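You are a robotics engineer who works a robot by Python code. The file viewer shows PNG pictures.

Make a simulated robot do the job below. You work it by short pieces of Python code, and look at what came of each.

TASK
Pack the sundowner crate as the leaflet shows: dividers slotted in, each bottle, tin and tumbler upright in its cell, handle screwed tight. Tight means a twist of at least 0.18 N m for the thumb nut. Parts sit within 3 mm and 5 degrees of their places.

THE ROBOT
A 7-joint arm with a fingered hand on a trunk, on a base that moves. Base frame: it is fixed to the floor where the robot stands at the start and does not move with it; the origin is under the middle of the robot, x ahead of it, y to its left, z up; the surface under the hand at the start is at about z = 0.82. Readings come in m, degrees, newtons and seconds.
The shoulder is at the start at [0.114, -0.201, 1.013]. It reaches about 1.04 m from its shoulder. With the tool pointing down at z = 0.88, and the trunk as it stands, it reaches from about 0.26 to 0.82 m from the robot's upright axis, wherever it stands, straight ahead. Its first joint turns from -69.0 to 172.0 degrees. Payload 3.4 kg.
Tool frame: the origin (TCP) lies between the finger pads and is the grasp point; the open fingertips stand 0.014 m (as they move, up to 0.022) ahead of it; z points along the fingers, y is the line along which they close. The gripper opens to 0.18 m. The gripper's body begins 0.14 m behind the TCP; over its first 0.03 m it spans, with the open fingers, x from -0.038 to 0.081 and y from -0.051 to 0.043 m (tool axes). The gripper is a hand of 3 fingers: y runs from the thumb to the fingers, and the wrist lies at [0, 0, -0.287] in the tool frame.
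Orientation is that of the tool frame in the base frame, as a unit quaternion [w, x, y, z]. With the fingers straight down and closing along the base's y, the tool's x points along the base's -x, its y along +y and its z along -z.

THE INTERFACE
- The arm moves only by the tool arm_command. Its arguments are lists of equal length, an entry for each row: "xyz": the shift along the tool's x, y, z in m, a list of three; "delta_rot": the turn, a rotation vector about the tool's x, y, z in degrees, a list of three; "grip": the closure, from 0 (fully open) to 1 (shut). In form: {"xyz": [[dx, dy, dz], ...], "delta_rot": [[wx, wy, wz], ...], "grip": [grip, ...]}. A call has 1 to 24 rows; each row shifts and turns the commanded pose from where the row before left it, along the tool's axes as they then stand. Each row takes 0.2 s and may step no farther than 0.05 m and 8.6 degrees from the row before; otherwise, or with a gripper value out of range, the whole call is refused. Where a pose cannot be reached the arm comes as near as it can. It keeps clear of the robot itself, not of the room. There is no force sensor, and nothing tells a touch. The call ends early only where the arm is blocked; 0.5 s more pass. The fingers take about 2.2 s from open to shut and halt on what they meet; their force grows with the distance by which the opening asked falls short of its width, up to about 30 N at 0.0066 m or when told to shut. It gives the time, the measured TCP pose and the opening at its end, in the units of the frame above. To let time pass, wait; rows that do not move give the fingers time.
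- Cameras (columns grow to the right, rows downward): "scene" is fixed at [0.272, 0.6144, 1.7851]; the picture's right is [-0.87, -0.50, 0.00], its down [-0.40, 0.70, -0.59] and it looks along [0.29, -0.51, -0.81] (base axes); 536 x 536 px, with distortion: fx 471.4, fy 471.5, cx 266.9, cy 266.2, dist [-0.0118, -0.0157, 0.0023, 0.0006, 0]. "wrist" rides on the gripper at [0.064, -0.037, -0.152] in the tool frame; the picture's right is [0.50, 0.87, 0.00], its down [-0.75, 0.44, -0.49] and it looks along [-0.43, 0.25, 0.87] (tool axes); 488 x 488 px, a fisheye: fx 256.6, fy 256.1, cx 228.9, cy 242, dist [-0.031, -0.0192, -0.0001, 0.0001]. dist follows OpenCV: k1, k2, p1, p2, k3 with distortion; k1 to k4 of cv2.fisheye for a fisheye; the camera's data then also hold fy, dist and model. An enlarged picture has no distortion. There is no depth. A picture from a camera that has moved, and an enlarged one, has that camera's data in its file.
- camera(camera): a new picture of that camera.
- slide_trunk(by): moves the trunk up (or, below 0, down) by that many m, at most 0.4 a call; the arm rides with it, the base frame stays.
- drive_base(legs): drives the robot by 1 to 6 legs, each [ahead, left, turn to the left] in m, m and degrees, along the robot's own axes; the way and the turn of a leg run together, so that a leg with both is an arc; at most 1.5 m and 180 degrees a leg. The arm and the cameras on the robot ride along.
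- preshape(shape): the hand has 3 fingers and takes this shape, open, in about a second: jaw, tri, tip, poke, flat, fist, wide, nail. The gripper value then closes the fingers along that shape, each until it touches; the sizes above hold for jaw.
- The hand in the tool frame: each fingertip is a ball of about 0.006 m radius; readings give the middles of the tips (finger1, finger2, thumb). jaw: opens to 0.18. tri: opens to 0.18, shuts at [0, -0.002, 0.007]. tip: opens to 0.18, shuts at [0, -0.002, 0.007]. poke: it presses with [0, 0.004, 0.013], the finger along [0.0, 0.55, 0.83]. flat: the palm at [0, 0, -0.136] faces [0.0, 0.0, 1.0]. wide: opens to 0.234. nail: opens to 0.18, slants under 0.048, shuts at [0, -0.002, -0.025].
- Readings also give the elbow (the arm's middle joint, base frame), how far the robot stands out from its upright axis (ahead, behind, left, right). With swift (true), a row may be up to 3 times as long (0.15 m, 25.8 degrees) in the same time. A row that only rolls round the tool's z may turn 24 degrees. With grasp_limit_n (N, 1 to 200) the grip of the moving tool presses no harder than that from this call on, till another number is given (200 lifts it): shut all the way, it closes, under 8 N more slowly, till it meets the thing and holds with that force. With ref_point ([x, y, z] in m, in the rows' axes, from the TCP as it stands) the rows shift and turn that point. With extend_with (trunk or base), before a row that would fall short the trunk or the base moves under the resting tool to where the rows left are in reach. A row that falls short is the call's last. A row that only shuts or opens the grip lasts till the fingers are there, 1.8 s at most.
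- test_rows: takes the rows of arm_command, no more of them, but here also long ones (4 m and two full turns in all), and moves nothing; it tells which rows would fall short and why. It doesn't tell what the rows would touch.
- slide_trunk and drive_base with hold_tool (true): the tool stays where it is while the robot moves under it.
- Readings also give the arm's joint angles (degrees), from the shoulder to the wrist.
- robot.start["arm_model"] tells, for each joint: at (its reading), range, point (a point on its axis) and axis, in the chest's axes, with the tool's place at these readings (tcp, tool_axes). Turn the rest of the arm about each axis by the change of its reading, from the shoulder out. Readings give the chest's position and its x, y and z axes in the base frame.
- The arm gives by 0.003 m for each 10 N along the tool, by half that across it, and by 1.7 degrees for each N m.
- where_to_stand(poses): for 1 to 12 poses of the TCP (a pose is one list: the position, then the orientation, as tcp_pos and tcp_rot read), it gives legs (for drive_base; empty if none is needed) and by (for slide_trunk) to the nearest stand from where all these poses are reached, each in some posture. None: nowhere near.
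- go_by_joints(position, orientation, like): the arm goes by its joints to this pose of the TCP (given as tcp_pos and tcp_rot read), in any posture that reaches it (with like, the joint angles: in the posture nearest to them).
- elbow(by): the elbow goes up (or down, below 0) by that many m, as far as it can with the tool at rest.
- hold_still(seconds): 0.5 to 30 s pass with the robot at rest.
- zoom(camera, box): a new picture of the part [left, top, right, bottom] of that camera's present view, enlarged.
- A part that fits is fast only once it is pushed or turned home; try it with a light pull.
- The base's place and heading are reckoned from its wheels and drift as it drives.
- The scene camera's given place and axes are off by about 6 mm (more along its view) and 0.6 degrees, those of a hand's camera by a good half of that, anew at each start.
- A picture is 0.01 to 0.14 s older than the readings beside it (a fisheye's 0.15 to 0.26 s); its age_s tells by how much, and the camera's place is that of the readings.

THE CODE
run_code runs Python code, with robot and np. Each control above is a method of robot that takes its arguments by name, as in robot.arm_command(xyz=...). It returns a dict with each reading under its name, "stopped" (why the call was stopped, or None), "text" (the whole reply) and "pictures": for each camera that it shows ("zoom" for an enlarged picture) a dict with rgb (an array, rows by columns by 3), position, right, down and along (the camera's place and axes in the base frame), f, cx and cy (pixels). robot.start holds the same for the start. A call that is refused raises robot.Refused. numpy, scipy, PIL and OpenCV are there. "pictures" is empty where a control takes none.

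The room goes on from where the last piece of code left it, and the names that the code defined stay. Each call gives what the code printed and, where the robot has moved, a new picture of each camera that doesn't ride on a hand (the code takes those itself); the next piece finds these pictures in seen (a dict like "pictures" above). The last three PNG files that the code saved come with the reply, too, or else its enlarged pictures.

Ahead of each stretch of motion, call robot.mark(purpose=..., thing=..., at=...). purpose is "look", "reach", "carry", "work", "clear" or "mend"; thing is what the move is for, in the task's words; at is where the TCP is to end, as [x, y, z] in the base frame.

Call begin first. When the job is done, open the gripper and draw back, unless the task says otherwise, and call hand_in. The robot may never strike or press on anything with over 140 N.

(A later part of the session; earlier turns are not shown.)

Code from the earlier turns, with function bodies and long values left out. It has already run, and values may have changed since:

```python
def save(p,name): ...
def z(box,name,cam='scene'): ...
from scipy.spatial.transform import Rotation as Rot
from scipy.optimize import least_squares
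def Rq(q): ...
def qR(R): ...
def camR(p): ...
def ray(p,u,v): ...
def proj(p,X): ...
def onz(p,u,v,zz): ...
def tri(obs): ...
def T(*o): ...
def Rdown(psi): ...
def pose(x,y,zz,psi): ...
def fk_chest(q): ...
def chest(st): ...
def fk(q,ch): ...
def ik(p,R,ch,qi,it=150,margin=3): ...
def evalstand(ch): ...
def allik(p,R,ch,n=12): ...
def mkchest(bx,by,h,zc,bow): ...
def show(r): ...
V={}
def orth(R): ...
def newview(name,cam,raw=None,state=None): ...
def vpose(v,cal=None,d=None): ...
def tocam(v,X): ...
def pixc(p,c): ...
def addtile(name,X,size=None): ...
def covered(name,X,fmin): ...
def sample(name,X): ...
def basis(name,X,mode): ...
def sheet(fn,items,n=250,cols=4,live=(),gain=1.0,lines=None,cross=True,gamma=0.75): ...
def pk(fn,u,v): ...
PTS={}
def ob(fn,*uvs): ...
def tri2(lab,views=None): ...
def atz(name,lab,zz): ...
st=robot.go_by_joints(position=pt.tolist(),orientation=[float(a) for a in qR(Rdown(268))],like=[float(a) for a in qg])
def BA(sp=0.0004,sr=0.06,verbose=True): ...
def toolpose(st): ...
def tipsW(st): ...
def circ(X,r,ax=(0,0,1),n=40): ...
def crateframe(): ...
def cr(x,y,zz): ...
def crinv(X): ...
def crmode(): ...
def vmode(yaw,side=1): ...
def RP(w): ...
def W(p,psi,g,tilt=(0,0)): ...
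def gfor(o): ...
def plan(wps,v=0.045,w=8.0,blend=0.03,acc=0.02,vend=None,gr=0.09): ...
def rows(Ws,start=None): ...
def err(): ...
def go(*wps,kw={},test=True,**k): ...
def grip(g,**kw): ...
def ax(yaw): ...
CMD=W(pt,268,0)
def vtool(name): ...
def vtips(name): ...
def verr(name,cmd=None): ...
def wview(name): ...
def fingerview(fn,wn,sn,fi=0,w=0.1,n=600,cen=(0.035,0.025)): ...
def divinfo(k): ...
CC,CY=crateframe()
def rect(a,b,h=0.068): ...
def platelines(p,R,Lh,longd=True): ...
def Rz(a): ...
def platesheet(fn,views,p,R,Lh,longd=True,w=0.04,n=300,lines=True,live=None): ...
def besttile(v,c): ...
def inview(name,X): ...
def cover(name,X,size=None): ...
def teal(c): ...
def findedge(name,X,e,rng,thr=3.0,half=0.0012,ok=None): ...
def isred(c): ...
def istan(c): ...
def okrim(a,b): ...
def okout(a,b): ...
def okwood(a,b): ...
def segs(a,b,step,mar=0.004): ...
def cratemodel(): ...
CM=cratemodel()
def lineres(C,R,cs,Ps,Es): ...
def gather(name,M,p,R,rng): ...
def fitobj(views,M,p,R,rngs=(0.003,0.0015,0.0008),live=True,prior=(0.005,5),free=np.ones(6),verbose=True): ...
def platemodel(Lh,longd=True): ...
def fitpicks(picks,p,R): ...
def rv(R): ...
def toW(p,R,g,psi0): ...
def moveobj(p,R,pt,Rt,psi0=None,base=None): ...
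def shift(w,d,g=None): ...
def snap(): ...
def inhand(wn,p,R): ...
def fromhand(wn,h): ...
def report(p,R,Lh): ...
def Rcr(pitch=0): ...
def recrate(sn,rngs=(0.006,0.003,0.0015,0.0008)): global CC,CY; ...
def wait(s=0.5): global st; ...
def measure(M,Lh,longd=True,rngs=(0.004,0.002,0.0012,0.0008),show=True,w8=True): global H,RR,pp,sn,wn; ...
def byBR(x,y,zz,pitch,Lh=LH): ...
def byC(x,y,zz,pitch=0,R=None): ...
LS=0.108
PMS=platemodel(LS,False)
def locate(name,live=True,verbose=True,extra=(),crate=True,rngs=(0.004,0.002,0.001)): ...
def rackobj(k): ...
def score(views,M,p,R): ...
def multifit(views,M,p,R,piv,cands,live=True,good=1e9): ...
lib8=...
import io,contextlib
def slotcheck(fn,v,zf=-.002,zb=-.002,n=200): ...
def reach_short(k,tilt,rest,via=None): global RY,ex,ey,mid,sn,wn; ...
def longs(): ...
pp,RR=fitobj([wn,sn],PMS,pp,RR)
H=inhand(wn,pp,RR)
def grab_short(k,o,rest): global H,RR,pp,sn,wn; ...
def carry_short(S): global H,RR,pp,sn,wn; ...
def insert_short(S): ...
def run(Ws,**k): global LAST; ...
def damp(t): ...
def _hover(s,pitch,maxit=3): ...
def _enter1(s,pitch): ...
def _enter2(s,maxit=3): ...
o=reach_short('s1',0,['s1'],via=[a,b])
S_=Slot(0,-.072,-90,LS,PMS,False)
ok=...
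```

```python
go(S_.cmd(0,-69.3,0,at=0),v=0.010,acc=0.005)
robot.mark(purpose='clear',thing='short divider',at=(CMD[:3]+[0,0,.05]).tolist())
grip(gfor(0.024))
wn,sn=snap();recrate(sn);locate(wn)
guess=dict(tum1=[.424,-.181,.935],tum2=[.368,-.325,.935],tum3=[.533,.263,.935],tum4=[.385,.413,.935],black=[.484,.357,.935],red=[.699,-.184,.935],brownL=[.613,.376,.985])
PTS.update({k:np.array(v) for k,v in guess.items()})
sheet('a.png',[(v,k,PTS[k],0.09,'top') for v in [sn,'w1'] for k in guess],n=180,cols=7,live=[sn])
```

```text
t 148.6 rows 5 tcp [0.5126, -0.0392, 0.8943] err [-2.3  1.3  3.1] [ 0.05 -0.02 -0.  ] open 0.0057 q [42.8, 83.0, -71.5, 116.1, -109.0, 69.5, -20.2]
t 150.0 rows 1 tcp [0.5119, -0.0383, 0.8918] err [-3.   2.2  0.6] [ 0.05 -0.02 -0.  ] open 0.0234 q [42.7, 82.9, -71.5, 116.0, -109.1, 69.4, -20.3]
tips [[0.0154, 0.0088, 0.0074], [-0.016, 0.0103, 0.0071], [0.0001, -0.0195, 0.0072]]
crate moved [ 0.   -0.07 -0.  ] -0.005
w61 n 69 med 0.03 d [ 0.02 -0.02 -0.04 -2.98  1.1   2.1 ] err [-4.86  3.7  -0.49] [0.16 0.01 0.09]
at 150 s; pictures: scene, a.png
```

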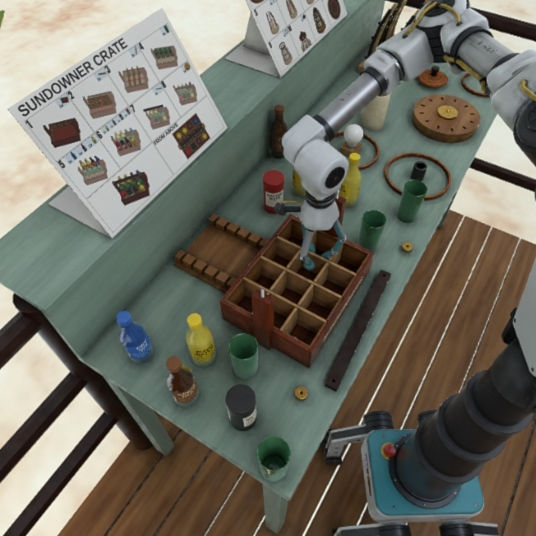

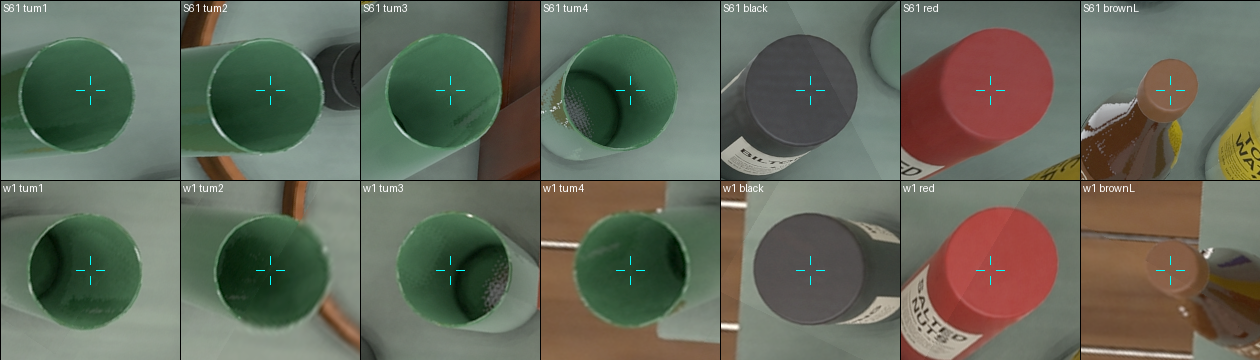

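```python
ob('a.png',(77,95),(265.5,96.5),(443.5,91),(620,92),(801,90.5),(997,84),(1170,85),(85,272),(273,272),(454.5,269),(631,269),(809,268.5),(1001.5,262.5),(1173,266))
for k in guess: PTS[k],e=tri2(k);print(k,PTS[k],e)
for k in ['yel1','yel2','yelL','blue','brownR','studR','studL','nutR','nutL','holeR','holeL']:print(k,PTS[k])
ZT=0.821
def axmode(v,X):
    a=X-vpose(V[v])[0];a[2]=0;a/=np.linalg.norm(a);return (tuple(np.cross(a,[0,0,1.])),(0,0,-1))
it=[]
for k in ['tum2','red','yel1','brownR']:
    X=PTS[k].copy();X[2]=0.905;it.append((sn,k,X,0.25,axmode(sn,X)))
L=[circ([*PTS[k][:2],ZT],r) for k,r in [('tum2',.025),('red',.027),('yel1',.028),('brownR',.028)]]
sheet('a.png',it,n=320,live=[sn],lines=L,cross=False)
```

```text
tum1 [ 0.4226 -0.1811  0.9278] {'S61': 0.0, 'w1': 0.0}
tum2 [ 0.3657 -0.3311  0.9272] {'S61': 0.31, 'w1': 0.31}
tum3 [0.5346 0.2628 0.9266] {'S61': 0.29, 'w1': 0.29}
tum4 [0.3848 0.4161 0.9269] {'S61': 0.13, 'w1': 0.13}
black [0.485  0.3597 0.929 ] {'S61': 0.09, 'w1': 0.09}
red [ 0.704  -0.1913  0.9309] {'S61': 0.06, 'w1': 0.06}
brownL [0.6158 0.3754 0.9832] {'S61': 0.41, 'w1': 0.41}
yel1 [ 0.5312 -0.3041  0.9849]
yel2 [ 0.6625 -0.2844  0.9849]
yelL [0.6316 0.2811 0.9848]
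blue [0.7583 0.342  0.9852]
brownR [ 0.7938 -0.3959  0.9845]
studR [ 0.5054 -0.113   1.047 ]
studL [0.5267 0.1949 1.0469]
nutR [ 0.329  -0.2179  0.8347]
nutL [0.4014 0.261  0.8347]
holeR [ 0.3505 -0.1028  0.8345]
holeL [0.3515 0.2059 0.8345]
at 150 s; pictures: a.png
```

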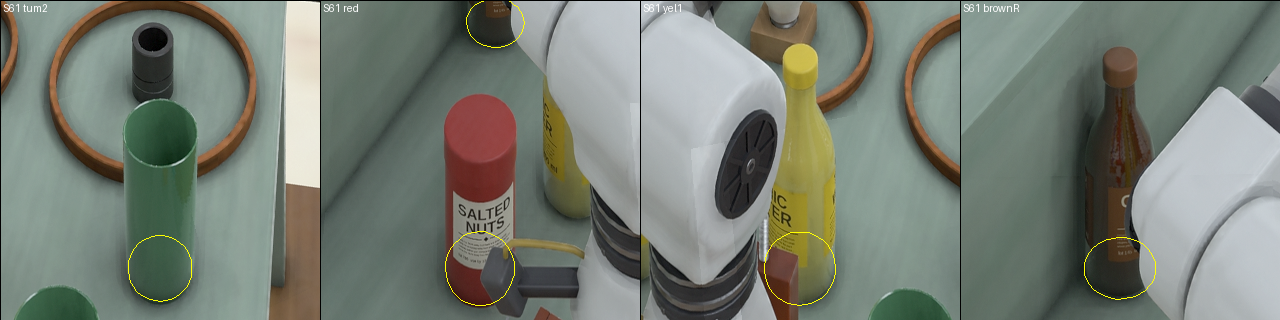

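```python
lib9=r'''
def tealish(c): return c[1]>1.35*c[0] and c[2]>0.9*c[1]
def oknt(a,b): return not(tealish(a) or tealish(b))
KIND=dict(tum=dict(h=.106,top=.0284,full=True,side=[((.0282,-.006),(.0256,-.100))]),
 tin=dict(h=.109,top=.0274,full=False,side=[((.0279,-.003),(.0279,-.016)),((.0272,-.024),(.0272,-.104))]),
 bot=dict(h=.164,top=.0131,full=False,side=[((.0135,-.002),(.0135,-.013)),((.0278,-.078),(.0278,-.155))]))
def revmodel(kind,name,p,R):
    K=KIND[kind];c=R.T@(vpose(V[name])[0]-p);az=np.arctan2(c[1],c[0]);rho=np.hypot(c[0],c[1]);M=[]
    for t in np.linspace(0,2*np.pi,48,endpoint=False):
        if K['full'] or np.cos(t-az)<K['top']/rho-0.15:M.append((np.array([K['top']*np.cos(t),K['top']*np.sin(t),0]),np.array([-np.sin(t),np.cos(t),0]),oknt,None))
    for (r0,z0),(r1,z1) in K['side']:
        rc=r0+(r1-r0)*(c[2]-z0)/(z1-z0)
        if rho<=rc*1.05:continue
        for s in(-1,1):
            t=az+s*np.arccos(rc/rho);u=np.array([np.cos(t),np.sin(t),0]);M+=[(q,e,oknt,None) for q,e in segs(u*r0+[0,0,z0],u*r1+[0,0,z1],.004,.001)]
    return M
def revlines(kind,p,R):
    K=KIND[kind];return [circ(p,K['top'],R[:,2]),(circ(p-R[:,2]*K['h'],K['side'][-1][1][0],R[:,2]),(255,128,0))]
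def fitrev(views,kind,p,R,rngs=(0.004,0.002,0.001,0.0007),prior=(0.004,2),free=np.ones(6),live=True,zmin=None):
    if live:
        for n in views:cover(n,[p+R@m[0] for m in revmodel(kind,n,p,R)],130 if n[0]=='w' else 100)
    p0,R0=p.copy(),R.copy();x=np.zeros(6);pr=np.r_[np.ones(3)*prior[0],np.ones(3)*np.radians(prior[1])]*np.maximum(free*np.array([1,1,1,1,1,0]),1e-3)
    ps=lambda x:(p0+x[:3],Rot.from_rotvec(x[3:]).as_matrix()@R0)
    for rng in rngs:
        a,B=ps(x);Gs={n:gather(n,[m for m in revmodel(kind,n,a,B) if zmin is None or (a+B@m[0])[2]>zmin],a,B,rng) for n in views}
        def rs(x):
            p,R=ps(x);return {n:lineres(*vpose(V[n]),g[0],p+g[1]@R.T,g[2]@R.T) for n,g in Gs.items() if len(g[0])}
        s=least_squares(lambda x:np.r_[np.concatenate(list(rs(x).values()))/0.00025,x/pr],x,loss='soft_l1',x_scale=0.001);x=s.x
    print('rev',{n:(len(r),float((1000*np.median(np.abs(r))).round(2))) for n,r in rs(x).items()},end=' ')
    return ps(x)
def revshow(views,kind,p,R,fn='a.png',n=300):
    K=KIND[kind];L=revlines(kind,p,R)
    for v in views:
        M=revmodel(kind,v,p,R);L=L
    sheet(fn,[(v,kind,p-R[:,2]*K['h']*0.45,0.15,'view') for v in views],n=n,lines=L,cross=False)
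'''
exec(lib9);open('lib9.py','w').write(lib9+lib8)
IT=dict(tum1='tum',tum2='tum',tum3='tum',tum4='tum',black='tin',red='tin',yel1='bot',yel2='bot',yelL='bot',blue='bot',brownL='bot',brownR='bot')
POS={}
for k,kind in IT.items():
    p=PTS[k].copy();p[2]=ZT+KIND[kind]['h']
    if k in('yel1','yel2','tum1','brownR'):POS[k]=p;continue
    a,B=fitrev([sn],kind,p,np.eye(3),free=np.array([1,1,0,0,0,0]));POS[k]=a;print(k,a,(1000*(a-PTS[k])).round(1))
L=sum([revlines(IT[k],POS[k],np.eye(3)) for k in IT],[])
sheet('a.png',[(sn,k,POS[k]-[0,0,KIND[IT[k]]['h']/2],0.15,'view') for k in ['tum4','black','yelL','blue']],n=300,lines=L,cross=False)
```

```text
rev {'S61': (87, 0.17)} tum2 [ 0.3657 -0.332   0.927 ] [ 0.  -0.9 -0.2]
rev {'S61': (91, 0.26)} tum3 [0.5342 0.2622 0.927 ] [-0.4 -0.7  0.4]
rev {'S61': (80, 0.21)} tum4 [0.3849 0.4159 0.927 ] [ 0.1 -0.2  0.1]
rev {'S61': (66, 0.25)} black [0.4858 0.3594 0.93  ] [ 0.7 -0.3  1. ]
rev {'S61': (65, 0.07)} red [ 0.7051 -0.1928  0.93  ] [ 1.1 -1.5 -0.9]
rev {'S61': (48, 0.23)} yelL [0.6321 0.281  0.985 ] [ 0.5 -0.1  0.2]
rev {'S61': (22, 0.05)} blue [0.761  0.3397 0.985 ] [ 2.7 -2.3 -0.2]
rev {'S61': (56, 0.24)} brownL [0.6158 0.3755 0.985 ] [-0.   0.1  1.8]
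at 150 s; pictures: a.png
```

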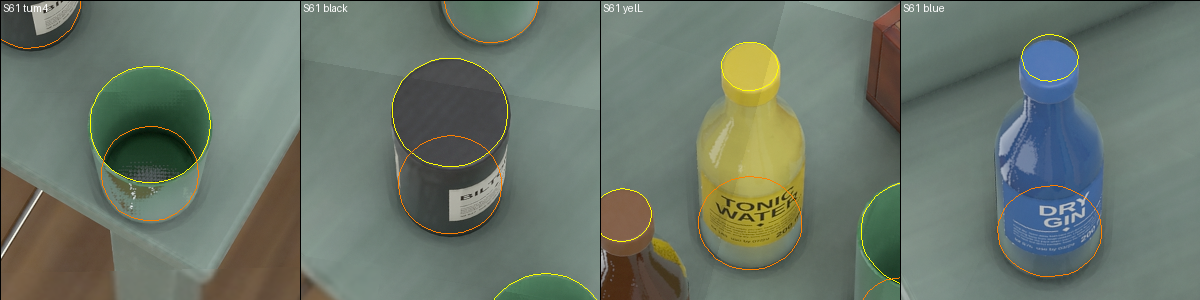

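```python
lib10=r'''
def tealish(c): return c[1]>1.35*c[0] and 0.9*c[1]<c[2]<1.15*c[1]
def handpts(w,r=None):
    r=(0.18*(1-w[6])+0.012)/2 if r is None else r
    kn=np.interp(r,[.006,.012,.02,.05,.096],[.056,.058,.061,.071,.080]);dj=np.interp(r,[.006,.012,.02,.05,.096],[.036,.040,.0455,.066,.093]);out=[]
    for a,ex_ in((30,0),(150,0),(270,.004)):
        u=np.array([np.cos(np.radians(a)),np.sin(np.radians(a)),0]);ch=[(r,-.007,.0063),(dj-ex_,.022,.0065),(kn+ex_,.071,.0078),(.033,.14,.008)]
        for (r0,h0,q0),(r1,h1,q1) in zip(ch[:-1],ch[1:]):
            for t in np.linspace(0,1,8):out.append([*(u*(r0+(r1-r0)*t)+[0,0,-(h0+(h1-h0)*t)]),q0+(q1-q0)*t])
    for a in np.radians(np.arange(0,360,30)):out+=[[.038*np.cos(a),.038*np.sin(a),-h,.012] for h in(.148,.18)]
    out+=[[.066,-.038,-.157,.02],[.05,-.029,-.165,.012],[0,0,-.24,.05],[0,0,-.29,.065]];out=np.array(out)
    return w[:3]+out[:,:3]@RP(w).T,out[:,3]
def sdbox(X,c,h,yaw):
    q=np.abs((X-c)@Rz(yaw))-h;return np.linalg.norm(np.maximum(q,0),axis=1)+np.minimum(q.max(1),0)
def sdcyl(X,c,r,z0,z1):
    q=np.c_[np.linalg.norm(X[:,:2]-c[:2],axis=1)-r,np.abs(X[:,2]-(z0+z1)/2)-(z1-z0)/2];return np.linalg.norm(np.maximum(q,0),axis=1)+np.minimum(q.max(1),0)
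PROF=dict(tum=[(.0285,0,-.04),(.0275,-.04,-.106)],tin=[(.028,0,-.109)],bot=[(.0137,0,-.036),(.021,-.036,-.05),(.028,-.05,-.164)])
XTRA={}
def obst(X,skip=()):
    D={}
    for s,n in((1,'L'),(-1,'R')):
        D['post'+n]=sdbox(X,cr(0,s*.154,.922),[.019,.0085,.102],CY);D['stud'+n]=sdcyl(X,cr(0,s*.154,0),.003,1.0,1.047)
    D['crate']=sdbox(X,cr(0,0,.86),[.117,.153,.039],CY);D['wall']=sdbox(X,np.array([1.05,.04,.92]),[.2,1.5,.11],-3.8);D['rack']=sdbox(X,np.array([.74,.02,.835]),[.09,.085,.013],-3.8)
    D['leaflet']=sdbox(X,np.array([1.065,.04,1.2]),[.2,1.5,.2],-3.8);D['table']=X[:,2]-ZT
    for k,p in POS.items():D[k]=np.min([sdcyl(X,p,r,p[2]+b,p[2]+a) for r,a,b in PROF[IT[k]]],axis=0)
    for k,f in XTRA.items():D[k]=f(X)
    return {k:v for k,v in D.items() if k not in skip}
def heldpts(kind,p,R):
    return p+np.array([[r*np.cos(t),r*np.sin(t),zz] for r,a,b in PROF[kind] for zz in np.linspace(a,b,6) for t in np.radians(np.arange(0,360,20))])@R.T
def clear(Ws,held=None,skip=(),hskip=(),r=None,lim=0.012):
    S=np.r_[CMD[None],Ws];S=np.concatenate([np.linspace(a,b,5)[1:] for a,b in zip(S[:-1],S[1:])]);best={}
    for w in S:
        X,rad=handpts(w,r)
        for k,d in obst(X,skip).items():best['hand-'+k]=min(best.get('hand-'+k,9),(d-rad).min())
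        if held is not None:
            Y=held(w)
            for k,d in obst(Y,tuple(skip)+tuple(hskip)).items():best['obj-'+k]=min(best.get('obj-'+k,9),d.min())
    return {k:round(1000*float(v),1) for k,v in best.items() if v<lim}
GD=dict(tum=0.005,tin=0.006,bot=0.013)      # TCP below the top
OPN=dict(tum=0.076,tin=0.076,bot=0.046)
FRC=dict(tum=14,tin=20,bot=22)
BIAS=np.array([-.0015,.0015,-.001])
def reachplan(k,psi,via,up=0.05,**kw):
    kind=IT[k];g=POS[k]-[0,0,GD[kind]]-BIAS;w=W(g,psi,gfor(OPN[kind]))
    return plan(list(via)+[shift(w,[0,0,up+.02]),w],**dict(dict(blend=0.03,acc=0.012),**kw))
def check(Ws,**k):
    kk=int(np.ceil(len(Ws)/24));t=robot.test_rows(**rows(Ws[::-1][::kk][::-1]))['text'].split('\n')[0]
    print('rows',len(Ws),clear(Ws,**k),t[:400])
'''
exec(lib10);open('lib10.py','w').write(lib10)
POS['blue']=np.array([*PTS['blue'][:2],.985]);POS['red']=np.array([.7045,-.192,.930])
print(CMD,CC,CY)
Ws=reachplan('tum1',176,[shift(CMD,[0,0,.08]),W([.415,-.045,.995],176,gfor(.04))],up=0.04)
check(Ws)
```

```text
[  0.5149  -0.0405   0.8912 175.3035  -2.2035   0.6836   0.8667] [0.5162 0.0371 0.8991] -4.239091232995887
rows 11 {'hand-crate': -19.3, 'hand-tum1': 7.8} every row is in reach
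at 150 s; pictures: scene
```

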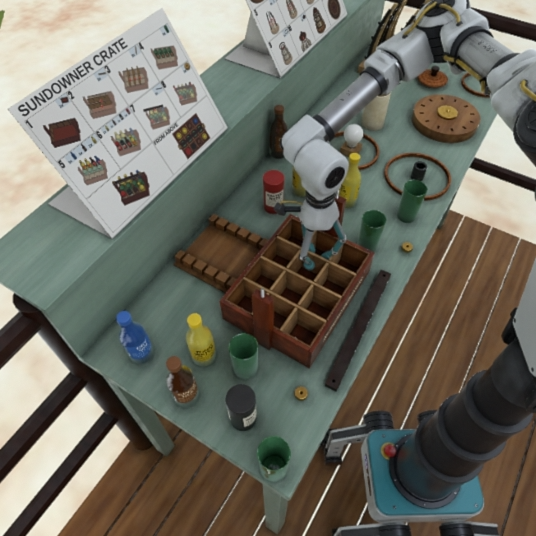

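```python
D0=np.array([0,0,0,-.0008,-.0012,.0006])
def reach(k,Ws):
    global wn,sn,REL
    robot.mark(purpose='reach',thing=NAME[k],at=Ws[-1][:3].tolist())
    run(Ws);wait();wn,sn=snap();V[wn]['d']=D0.copy();kind=IT[k]
    a,B=fitrev([wn],kind,POS[k],np.eye(3),rngs=(.005,.003,.0015,.0008),free=np.array([1,1,.4,0,0,0]))
    T_,R_=vtool(wn);REL=a-T_;print('rel',(1000*REL).round(1),'vs world',(1000*(a-POS[k])).round(1));revshow([wn],kind,a,B)
NAME=dict(tum1='tumbler',tum2='tumbler',tum3='tumbler',tum4='tumbler',black='black tin',red='red tin',yel1='tonic bottle',yel2='tonic bottle',yelL='tonic bottle',blue='gin bottle',brownL='ginger beer bottle',brownR='ginger beer bottle')
reach('tum1',Ws)
L=platelines(cr(0,-.072,CC[2]),Rz(CY-90),LS,False)
sheet('b.png',[(sn,'in',cr(x,-.072,CC[2]),0.03,'view') for x in (.105,.036,-.036,-.105)],n=200,live=[sn],cross=False,lines=L)
```

```text
t 153.3 rows 11 tcp [0.4223, -0.1807, 0.9226] err [-1.8  1.9 -0.4] [ 0.12  0.11 -0.13] open 0.0751 q [47.0, 111.5, -91.2, 126.5, -104.9, 47.9, -36.2]
rev {'w62': (89, 0.18)} rel [ 3.2 -2.6  8.5] vs world [ 4.1 -0.2  2.8]
at 154 s; pictures: scene, a.png, b.png
```

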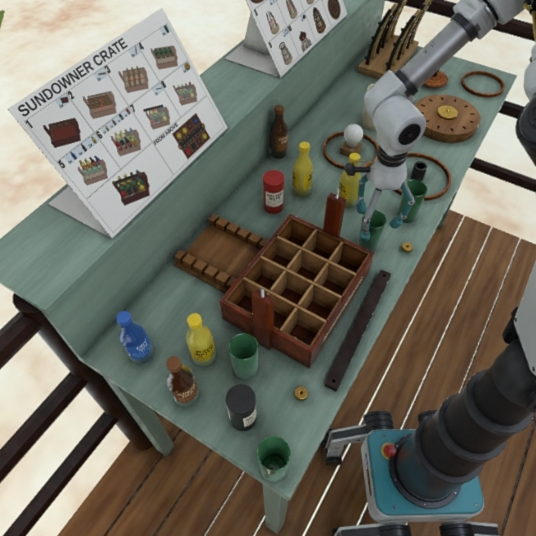

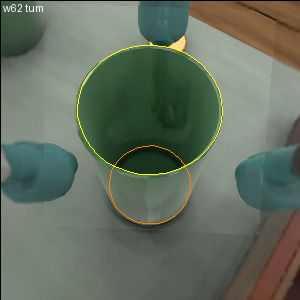

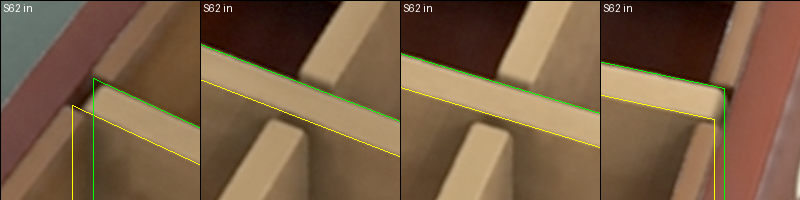

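```python
WOFF=np.array([-.0017,.0011,-.0014])
def prior(wn): V[wn]['d']=np.r_[0,0,0,V[wn]['R'].T@WOFF]
def relfit(k):
    global REL
    prior(wn);a,B=fitrev([wn],IT[k],POS[k],np.eye(3),rngs=(.005,.003,.0015,.001),free=np.array([1,1,0,0,0,0]))
    T_,R_=vtool(wn);REL=a-T_;print('rel',(1000*REL).round(1),'vs world',(1000*(a-POS[k])).round(1));return a,B
def reach(k,Ws):
    global wn,sn
    robot.mark(purpose='reach',thing=NAME[k],at=Ws[-1][:3].tolist())
    run(Ws);wait();wn,sn=snap();a,B=relfit(k);revshow([wn],IT[k],a,B)
def grab(k):
    global H,pp,RR,HK,wn,sn
    kind=IT[k];d=REL-[0,0,GD[kind]];d[np.abs(d)<0.0008]=0;w=damp(shift(CMD,d))
    run([w,shift(w,0,1.0)] if np.abs(d).max()>0 else [shift(w,0,1.0)],test=False,grasp_limit_n=FRC[kind]);tp=np.array(st['fingertips']);print('tips r',np.hypot(tp[:,0],tp[:,1]).round(4),'z',tp[:,2])
    wn,sn=snap();a,B=relfit(k);H=inhand(wn,a,B);HK=k;pp,RR=a,B;POS.pop(k)
    return a
relfit('tum1');grab('tum1');print(H[0])
revshow([wn,sn],'tum',pp,RR)
```

```text
rev {'w62': (87, 0.27)} rel [ 3.2 -3.9  6. ] vs world [ 2.1 -1.5  0. ]
t 155.4 rows 2 tcp [0.4252, -0.1842, 0.9238] err [-2.2  2.3 -0.2] [ 0.12  0.11 -0.13] open 0.0514 q [46.9, 111.9, -91.1, 125.9, -104.1, 47.6, -37.5]
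tips r [0.0311 0.0331 0.031 ] z [0.0067 0.0066 0.0069]
rev {'w63': (88, 0.24)} rel [-0.3 -1.8  4.9] vs world [ 0.6 -2.9  0. ]
[-0.0002  0.0018 -0.0049]
at 155 s; pictures: scene, a.png
```

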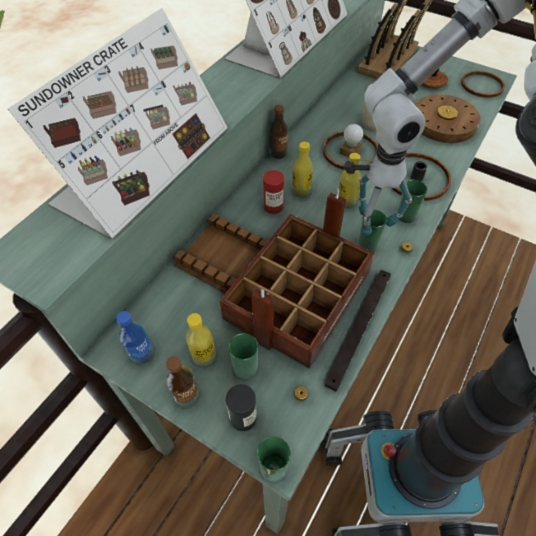

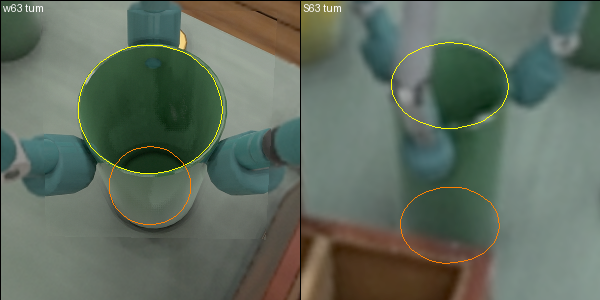

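```python
cover(sn,[pp+m[0] for m in revmodel('tum',sn,pp,np.eye(3))])
sheet('a.png',[(v,'rim',pp,0.075,'top') for v in (wn,sn)],n=450,lines=[circ(pp,.0284,n=80)],cross=True)
```

```text
at 155 s; pictures: a.png
```

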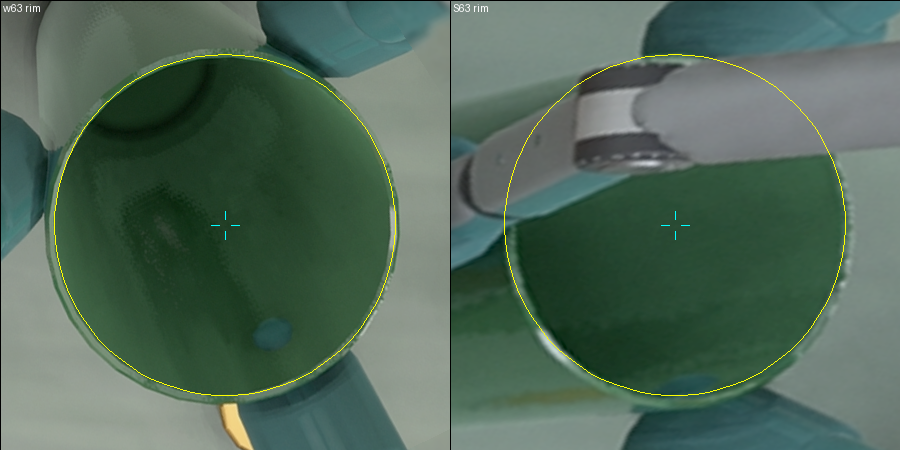

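```python
KIND['tum']=dict(h=.106,top=.0288,full=True,side=[((.0291,-.006),(.0264,-.100))]);PROF['tum']=[(.0293,0,-.04),(.0282,-.04,-.106)]
ZF=0.8295
CELL=dict(tum1=(0,-.108),tum2=(0,-.036),tum3=(0,.108),tum4=(0,.036),yelL=(.072,.108),yel2=(.072,.036),brownR=(.072,-.036),blue=(.072,-.108),red=(-.072,.108),black=(-.072,.036),brownL=(-.072,-.036),yel1=(-.072,-.108))
def heldfn(w):
    R=RP(w);return heldpts(IT[HK],w[:3]+BIAS+R@H[0],R@H[1])
def above(x,y,zb,psi):
    "CMD for the held thing's bottom at crate x,y and height zb"
    R=Rdown(psi);return W(cr(x,y,zb+KIND[IT[HK]]['h'])-R@H[0]-BIAS,psi,1.0)
def carryplan(psi,via,lift,**kw):
    x,y=CELL[HK];t=above(x,y,CC[2]+.012,psi);a=CMD.copy();a[2]=above(x,y,lift,psi)[2]
    return plan([a]+[above(*v) for v in via]+[t],**dict(dict(v=0.04,acc=0.01,blend=0.025),**kw))
def hcheck(Ws): check(Ws,held=heldfn,hskip=('table',),r=dict(tum=.032,tin=.031,bot=.015)[IT[HK]])
def revmeas(zmin=None,rngs=(.004,.002,.001,.0008)):
    global wn,sn,pp,RR,H,BOT
    wait();wn,sn=snap();prior(wn)
    with contextlib.redirect_stdout(io.StringIO()):recrate(sn,(0.003,0.0015,0.0008))
    locate(wn,extra=[(DM,CC,Rcr())]);p,R=fromhand(wn,H);kind=IT[HK]
    pp,RR=fitrev([wn,sn],kind,p,R,rngs=rngs,zmin=zmin,prior=(0.002,1.5));H=inhand(wn,pp,RR);c=np.array([*CELL[HK],0])
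    BOT=pp-RR[:,2]*KIND[kind]['h'];print('top',(1000*(crinv(pp)-c))[:2].round(1),'bottom',(1000*(crinv(BOT)-c-[0,0,ZF])).round(1),'H',H[0])
def oktan(a,b): return (istan(a) or istan(b)) and oknt(a,b)
DM=[]
for x in(-.036,.036):
    for y0 in(-.141,-.069,.003,.075):
        for s in(-1,1):DM+=[(p,e,oktan,np.array([s,0,0.])) for p,e in segs([x+s*.0028,y0,-.0007],[x+s*.0028,y0+.066,-.0007],.016,.008)]
for y in(-.072,0,.072):
    for s in(-1,1):DM+=[(p,e,oktan,np.array([0,s,0.])) for p,e in segs([-.105,y+s*.0028,-.0007],[.105,y+s*.0028,-.0007],.016,.008)]
def locate(name,live=True,verbose=True,extra=(),crate=True,rngs=(0.003,0.002,0.001)):
    v=V[name];objs=([(CM,CC,Rz(CY))] if crate else [])+list(extra);d0=v['R'].T@WOFF
    if live:
        for M,p,R in objs:cover(name,[p+R@m[0] for m in M],150)
    for rng in rngs:
        G=[]
        for M,p,R in objs:
            cs,Ps,Es=gather(name,M,p,R,rng);G.append((cs,p+Ps@R.T,Es@R.T))
        cs,Ps,Es=[np.concatenate(a) for a in zip(*G)]
        f=lambda d:np.r_[lineres(*vpose(v,None,d),cs,Ps,Es)/0.0004,d[:3]/np.radians(0.06),(d[3:]-d0)/0.0007]
        s=least_squares(f,v['d'],loss='soft_l1',x_scale=0.001);v['d']=s.x
    r=lineres(*vpose(v),cs,Ps,Es)
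    if verbose:print(name,'n',len(r),'med',(1000*np.median(np.abs(r))).round(2),'d',np.degrees(s.x[:3]).round(2),(1000*v['R']@s.x[3:]).round(1),'err',*(verr(name) if 'cmd' in v else ''))
def carry(Ws):
    robot.mark(purpose='carry',thing=NAME[HK],at=(Ws[-1][:3]-[0,0,.082]).tolist())
    run(Ws);revmeas();revshow([wn,sn],IT[HK],pp,RR)
Ws=carryplan(176,[(-.07,-.115,.92,176),(-.01,-.104,.92,176)],.92);hcheck(Ws)
```

```text
rows 11 {'hand-postR': 0.6, 'hand-studR': 1.5, 'obj-postR': 8.3} every row is in reach
at 155 s; pictures: scene
```

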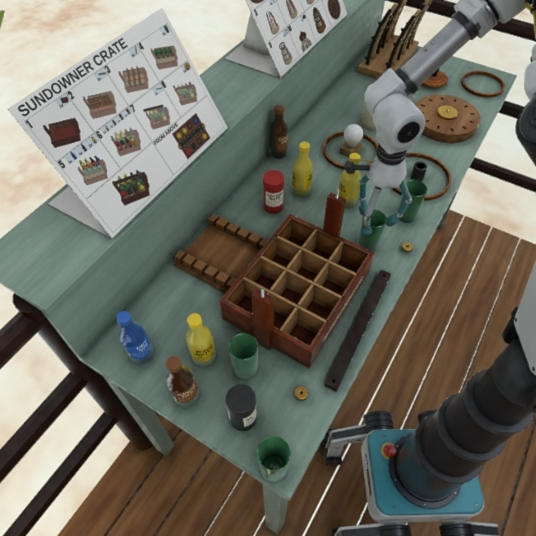

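```python
Ws=carryplan(176,[(-.09,-.17,.925,176),(-.075,-.085,.925,176),(-.01,-.092,.92,176)],.925);hcheck(Ws)
c=clear(Ws,held=heldfn,hskip=('table',),r=.032)
if min(c.values())>6:carry(Ws)
```

```text
rows 12 {'obj-postR': 8.3} every row is in reach
t 159.1 rows 12 tcp [0.508, -0.0684, 1.0132] err [-2.1  1.9  0. ] [ 0.12  0.11 -0.01] open 0.0515 q [47.6, 97.5, -64.2, 124.5, -95.5, 73.8, -27.9]
w64 n 159 med 0.25 d [-0.12 -0.24 -0.15] [-3.1  0.5 -2.7] err [-4.24  2.43 -3.05] [ 0.21  0.32 -0.07]
rev {'w64': (84, 0.25), 'S64': (72, 0.28)} top [-3.   0.4] bottom [-3.   4.  80.4] H [-0.0005  0.0021 -0.0057]
at 160 s; pictures: scene, a.png
```

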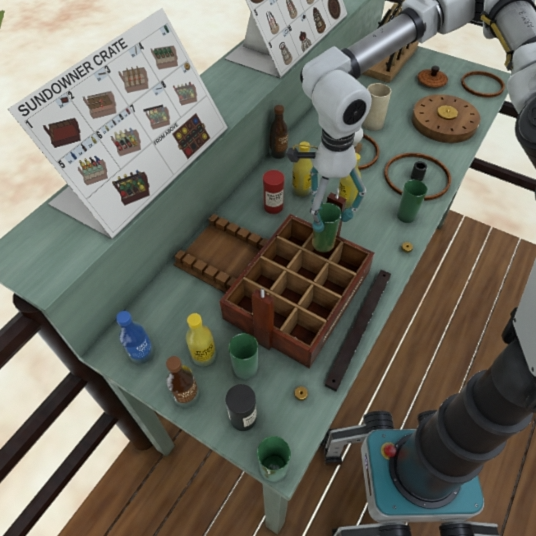

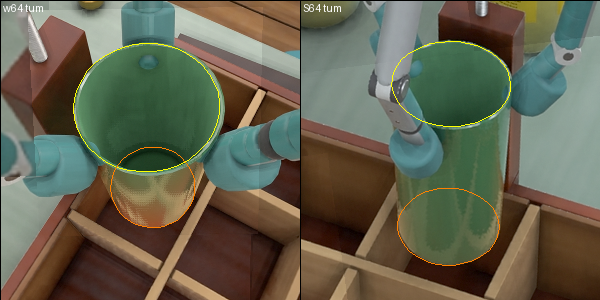

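```python
def upright(zb,gain=1.0,dxy=(0,0)):
    zax=RR[:,2];a=np.cross(zax,[0,0,1.]);D=Rot.from_rotvec(a*gain).as_matrix();x,y=CELL[HK];h=KIND[IT[HK]]['h']
    Rt=D@RR;return moveobj(pp,RR,cr(x+dxy[0],y+dxy[1],zb)+Rt[:,2]*h,Rt)
def lower():
    a=upright(BOT[2]-0.006);b=upright(ZF+0.004)
    Ws=plan([a,b],v=0.02,w=1.5,acc=0.007,blend=0.004);print(clear(Ws,r=dict(tum=.032,tin=.031,bot=.015)[IT[HK]],lim=.008))
    run(Ws);revmeas(zmin=CC[2]-0.0);revshow([wn,sn],IT[HK],pp,RR)
lower()
```

```text
{}
t 161.7 rows 8 tcp [0.5123, -0.0699, 0.9362] err [-0.8  1.1 -0.7] [ 0.12  0.1  -0.24] open 0.0515 q [42.2, 91.1, -68.1, 119.6, -103.9, 69.0, -25.2]
w65 n 119 med 0.2 d [-0.36 -0.04 -0.04] [-1.6  1.7 -1.8] err [-3.09  2.54 -2.26] [ 0.09  0.36 -0.06]
rev {'w65': (51, 0.22), 'S65': (47, 0.07)} top [0.9 1.2] bottom [0.8 0.3 6.7] H [-0.0007  0.0013 -0.0075]
at 162 s; pictures: scene, a.png
```

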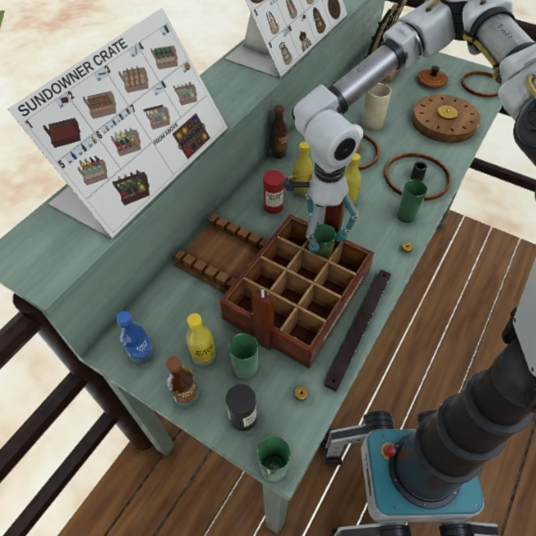

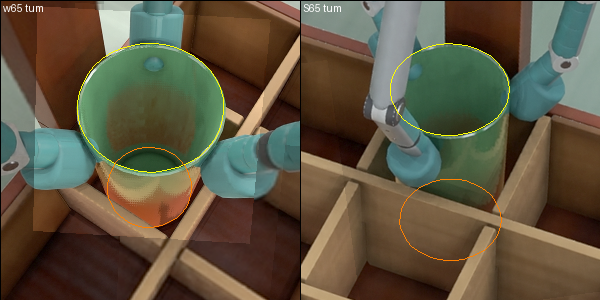

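```python
def setdown(dz=None,op=None):
    global HK
    k=HK;kind=IT[k];c=cr(*CELL[k],0);e=(c-(0.7*BOT+0.3*pp))*[1,1,0];e[np.abs(e)<0.0009]=0
    dz=(BOT[2]-ZF)+0.0005 if dz is None else dz
    a=damp(shift(CMD,e));b=shift(a,[0,0,-dz]);print('corr',(1000*(a-CMD))[:2].round(1),'dz',round(dz*1000,1))
    run([(a*2+b)/3,(a+2*b)/3,b,b],test=False,quiet=True)
    robot.mark(purpose='clear',thing=NAME[k],at=(CMD[:3]+[0,0,.05]).tolist())
    run([shift(CMD,0,gfor(op or dict(tum=.068,tin=.066,bot=.036)[kind]))],test=False)
    POS[k]=cr(*CELL[k],ZF+KIND[kind]['h']);HK=None
def verify(ks,sn_=None,fn='b.png'):
    s=sn_ or sn;it=[];L=[]
    for k in ks:
        kind=IT[k];p=cr(*CELL[k],ZF+KIND[kind]['h']);a,B=fitrev([s],kind,p,np.eye(3),rngs=(.003,.002,.001),free=np.array([1,1,0,0,0,0]),zmin=p[2]-0.015)
        print(k,(1000*(crinv(a)-crinv(p)))[:2].round(1));it.append((s,k,p,0.08 if kind!='bot' else 0.045,crmode()));L.append(circ(p,dict(tum=.0293,tin=.0279,bot=.0135)[kind],n=60))
    sheet(fn,it,n=240,lines=L,live=[s])
setdown(dz=0.0063)
Ws=reachplan('tum2',176,[shift(CMD,[0,0,.05]),W(cr(-.085,-.085,.995),176,gfor(.07)),W(cr(-.125,-.20,.995),176,gfor(.076))],up=0.04);check(Ws)
```

```text
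corr [0. 0.] dz 6.3
t 164.2 rows 1 tcp [0.5117, -0.0687, 0.931] err [-1.4  2.3  0.4] [ 0.24  0.1  -0.24] open 0.0681 q [41.8, 90.4, -68.3, 119.3, -104.6, 68.7, -24.8]
rows 14 {'hand-postR': 8.4, 'hand-tum2': 7.0, 'hand-tum1': 0.5} every row is in reach
at 164 s; pictures: scene
```

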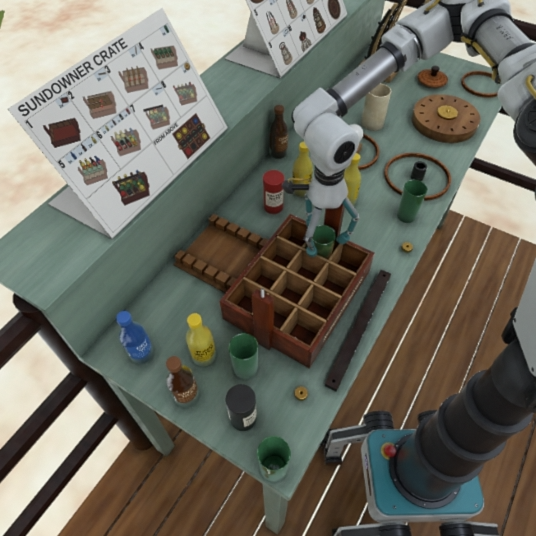

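```python
BIAS=np.array([-.0025,.0022,-.0015])
_hp=handpts
def handpts(w,r=None): return _hp(shift(w,BIAS),r)
Ws=reachplan('tum2',176,[shift(CMD,[0,0,.06]),W(cr(-.085,-.085,1.0),176,gfor(.07)),W(cr(-.13,-.20,.995),176,gfor(.076))],up=0.04);check(Ws)
reach('tum2',Ws);recrate(sn);verify(['tum1'])
```

```text
rows 15 {'hand-tum2': 8.4, 'hand-tum1': 1.7} every row is in reach
t 167.8 rows 15 tcp [0.3672, -0.3356, 0.9257] err [-1.  -1.4  2.2] [ 0.    0.   -0.01] open 0.0755 q [47.8, 128.3, -109.1, 115.9, -85.3, 31.8, -76.6]
rev {'w66': (92, 0.23)} rel [2.9 2.  4.6] vs world [3.1 0.5 0. ]
crate moved [ 0.05  0.03 -0.  ] -0.0
rev {'S66': (52, 0.18)} tum1 [ 2.  -0.9]
at 168 s; pictures: scene, a.png, b.png
```

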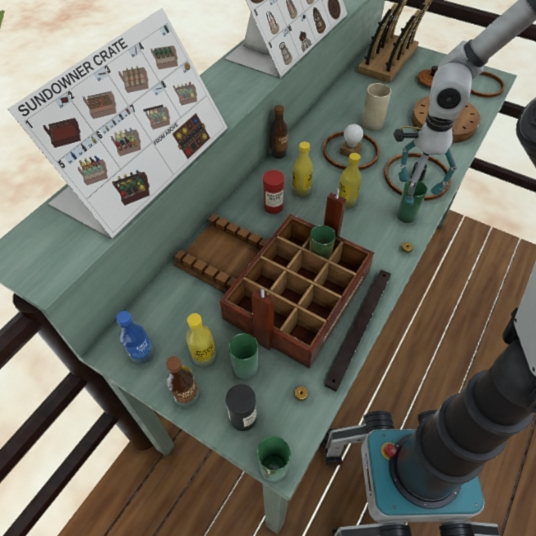

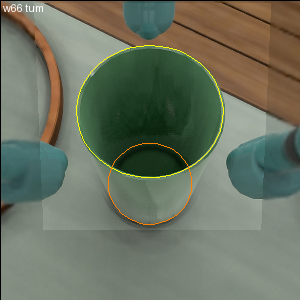

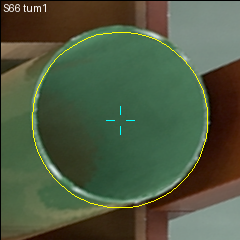

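```python
ZF=0.8305;POS['tum1']=cr(.0016,-.108,ZF+.106)
grab('tum2');print(H[0])
Ws=carryplan(176,[(-.12,-.20,.925,176),(-.075,-.05,.925,176),(-.005,-.033,.92,176)],.925);hcheck(Ws)
c=clear(Ws,held=heldfn,hskip=('table',),r=.032)
if min(list(c.values())+[99])>6:carry(Ws)
```

```text
t 171.0 rows 2 tcp [0.3692, -0.3323, 0.9249] err [-1.1  0.8  1.4] [-0.11  0.   -0.01] open 0.0535 q [48.8, 128.0, -108.9, 115.9, -86.3, 32.9, -75.5]
tips r [0.0324 0.0293 0.0318] z [0.007  0.0068 0.0059]
rev {'w67': (91, 0.4)} rel [ 1.6 -0.3  3. ] vs world [5.3 0.5 0. ]
[ 0.0016  0.0002 -0.003 ]
rows 17 {'obj-crate': 12.0} every row is in reach
t 175.5 rows 17 tcp [0.5143, 0.0016, 1.0177] err [-0.2  2.2  2.1] [0.12 0.23 0.1 ] open 0.0529 q [36.7, 83.4, -45.8, 123.8, -99.6, 85.6, -18.5]
w68 n 158 med 0.17 d [-0.04 -0.19 -0.02] [-1.6  1.5 -1.3] err [-3.23  4.4  -0.11] [ 0.23  0.28 -0.01]
rev {'w68': (86, 0.27), 'S68': (67, 0.31)} top [-0.1  1.8] bottom [-0.8  3.9 83.1] H [ 0.0023  0.0006 -0.0041]
at 176 s; pictures: scene, a.png
```

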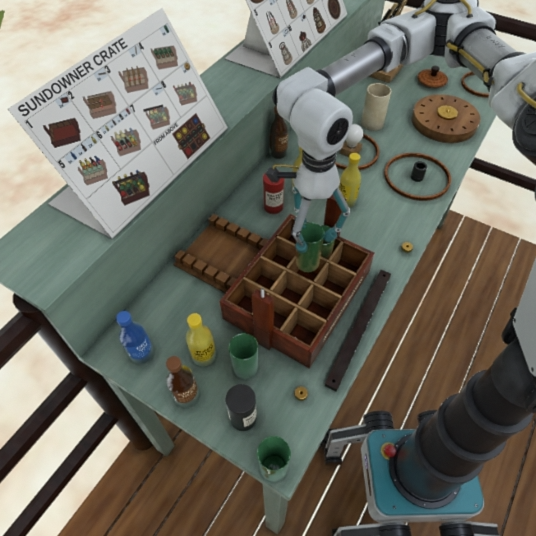

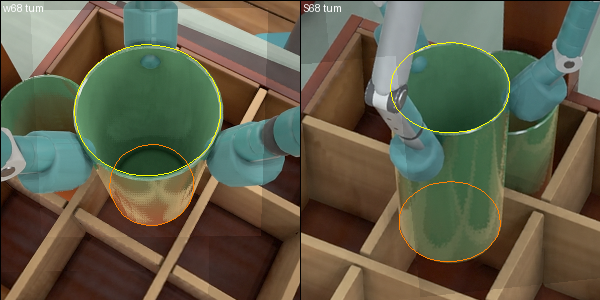

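```python
a,B=fitrev([wn,sn],'tum',POS['tum1'],np.eye(3),rngs=(.003,.002,.001),free=np.array([1,1,1,0,0,0]),zmin=.925);print('tum1',(1000*(crinv(a)-[0,-.108,0])).round(1))
lower()
a,B=fitrev([wn,sn],'tum',POS['tum1'],np.eye(3),rngs=(.003,.002,.001),free=np.array([1,1,1,0,0,0]),zmin=.925);print('tum1',(1000*(crinv(a)-[0,-.108,0])).round(1))
sheet('b.png',[(v,'rim',X,0.075,crmode()) for X in (pp,a) for v in (wn,sn)],n=280,lines=[circ(pp,.0293,n=80),circ(a,.0293,n=80)],cross=True)
```

```text
rev {'w68': (31, 0.28), 'S68': (23, 0.15)} tum1 [  1.6   0.7 937.5]
{}
t 177.9 rows 7 tcp [0.514, -0.0018, 0.9381] err [-0.5  0.7  1.5] [-0.11 -0.03 -0.13] open 0.0532 q [30.9, 79.4, -50.4, 119.8, -108.7, 79.5, -18.1]
w69 n 149 med 0.14 d [-0.09 -0.2  -0.02] [-1.3  1.9 -1.7] err [-2.04  2.87 -0.63] [ 0.04  0.03 -0.13]
rev {'w69': (53, 0.19), 'S69': (46, 0.11)} top [ 1.4 -1. ] bottom [ 1.5 -1.5  4.5] H [ 0.0024  0.0002 -0.005 ]
rev {'w69': (52, 0.29), 'S69': (48, 0.17)} tum1 [  1.6   1.6 938.6]
at 178 s; pictures: scene, a.png, b.png
```

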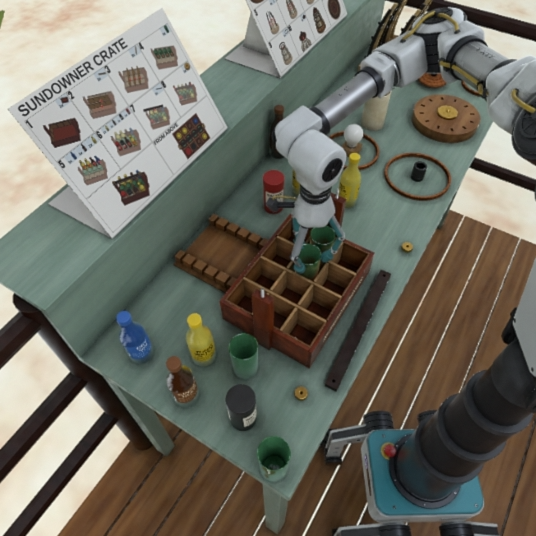

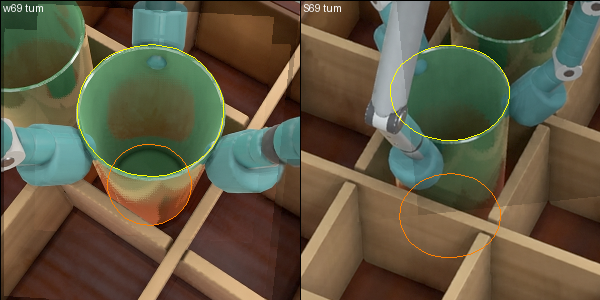

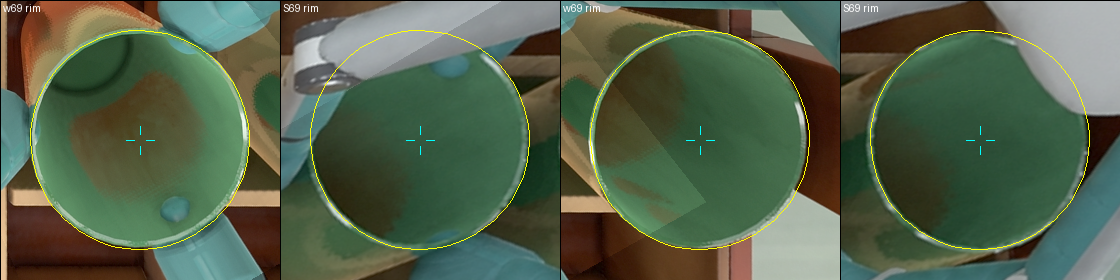

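```python
ZF=0.8318
setdown()
Ws=reachplan('tum3',174,[shift(CMD,[0,0,.07]),W(cr(0,.06,1.09),175,gfor(.072))],up=0.145);check(Ws)
c=clear(Ws,skip=('tum2','tum3'))
if min(list(c.values())+[99])>5:
    reach('tum3',Ws);recrate(sn);verify(['tum1','tum2'])
```

```text
corr [-0.5  0.5] dz 3.7
t 181.3 rows 1 tcp [0.5145, -0.0007, 0.9336] err [0.5 1.2 0.7] [-0.12 -0.14 -0.13] open 0.0676 q [30.6, 79.1, -50.6, 119.5, -109.2, 79.1, -18.1]
rows 15 {'hand-tum3': 8.4, 'hand-tum2': 3.2} every row is in reach
t 184.7 rows 15 tcp [0.5371, 0.2617, 0.9248] err [0.4 1.7 1.3] [-0.1   0.35  0.27] open 0.0749 q [60.8, 40.2, -74.3, 96.5, -112.2, 88.9, -1.7]
rev {'w70': (94, 0.32)} rel [-1.6 -2.3  5.1] vs world [-0.5 -0.4  0. ]
crate moved [ 0.03  0.05 -0.  ] 0.004
rev {'S70': (52, 0.15)} tum1 [1.5 0.9]
rev {'S70': (51, 0.19)} tum2 [ 1.4 -1.5]
at 185 s; pictures: scene, a.png, b.png
```

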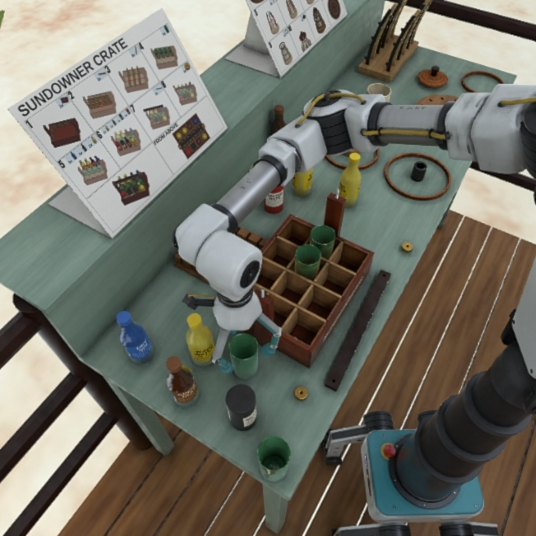

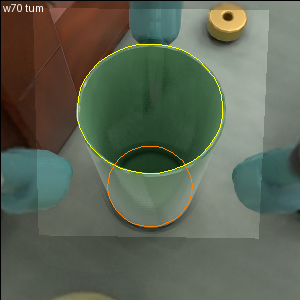

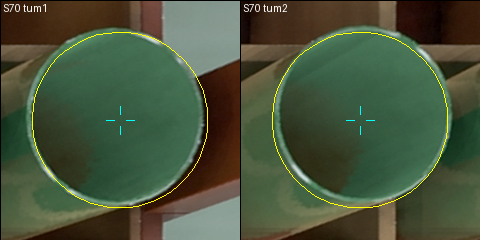

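```python
def okgo(Ws,lim=6):
    r=dict(tum=.032,tin=.031,bot=.015)[IT[HK]];hcheck(Ws);c=clear(Ws,held=heldfn,hskip=('table',),r=r)
    return min(list(c.values())+[99])>lim
grab('tum3');print(H[0])
Ws=carryplan(116,[(-.085,.215,.945,155),(-.085,.09,.935,130),(-.008,.092,.92,116)],.945)
if okgo(Ws):carry(Ws)
```

```text
t 187.1 rows 2 tcp [0.5372, 0.262, 0.9229] err [ 1.2  3.4 -0.6] [-0.1   0.23  0.27] open 0.0505 q [60.7, 40.4, -74.4, 96.7, -112.4, 88.7, -1.7]
tips r [0.0323 0.0339 0.0274] z [0.0073 0.0071 0.0061]
rev {'w71': (91, 0.27)} rel [-1.1 -4.   5.5] vs world [-0.2 -3.9 -0. ]
[-0.0007  0.0041 -0.0055]
rows 15 {'obj-postL': 8.3, 'obj-crate': 12.0} every row is in reach
t 190.8 rows 15 tcp [0.5303, 0.1449, 1.0148] err [-0.5  1.   1.7] [-0.04  0.16 -0.17] open 0.0505 q [59.8, 58.7, -64.4, 114.0, -104.4, 95.4, 54.3]
w72 n 165 med 0.15 d [-0.06  0.01  0.06] [-1.   3.  -1.3] err [-1.9   4.55 -1.  ] [ 0.04  0.12 -0.17]
rev {'w72': (78, 0.17), 'S72': (57, 0.23)} top [0.4 2. ] bottom [ 2.9  2.5 81.3] H [-0.0004  0.0044 -0.0069]
at 191 s; pictures: scene, a.png
```

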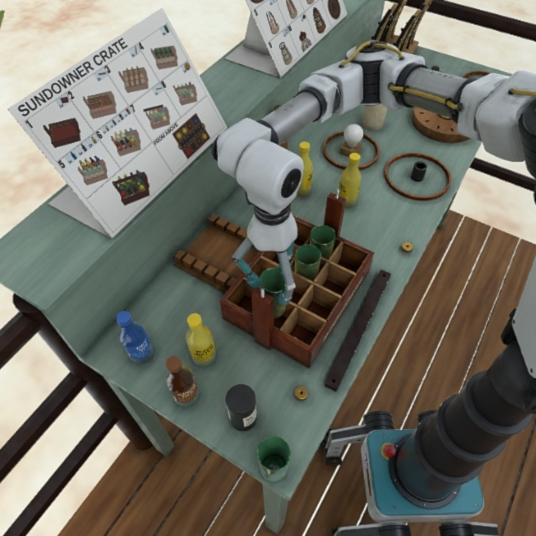

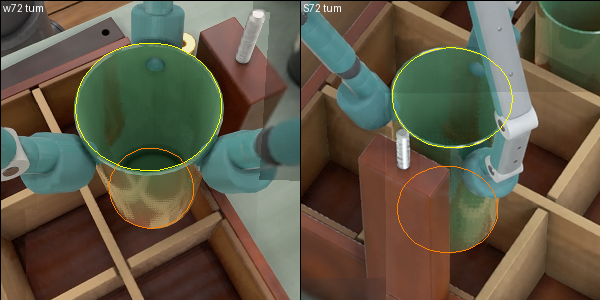

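```python
def lower(dxy=(-.0005,0)):
    a=upright(BOT[2]-0.006,dxy=dxy);b=upright(ZF+0.005,dxy=dxy)
    Ws=plan([a,b],v=0.02,w=1.5,acc=0.007,blend=0.004);c=clear(Ws,r=dict(tum=.032,tin=.031,bot=.015)[IT[HK]],lim=.008);print(c)
    if min(list(c.values())+[99])<1:raise RuntimeError('close')
    run(Ws);revmeas(zmin=CC[2]-0.0);revshow([wn,sn],IT[HK],pp,RR)
lower()
```

```text
{}
t 193.4 rows 7 tcp [0.5277, 0.1426, 0.936] err [-1.9  0.6 -0.7] [ 0.19 -0.02 -0.17] open 0.0502 q [53.2, 57.8, -67.4, 109.8, -109.8, 87.9, 51.7]
w73 n 135 med 0.16 d [-0.12  0.06  0.01] [-0.4  2.6 -2.5] err [-3.11  4.32 -1.94] [ 0.16  0.06 -0.15]
rev {'w73': (55, 0.14), 'S73': (25, 0.18)} top [-1.8 -0.8] bottom [-2.5 -0.3  4. ] H [-0.0001  0.0048 -0.0069]
at 194 s; pictures: scene, a.png
```

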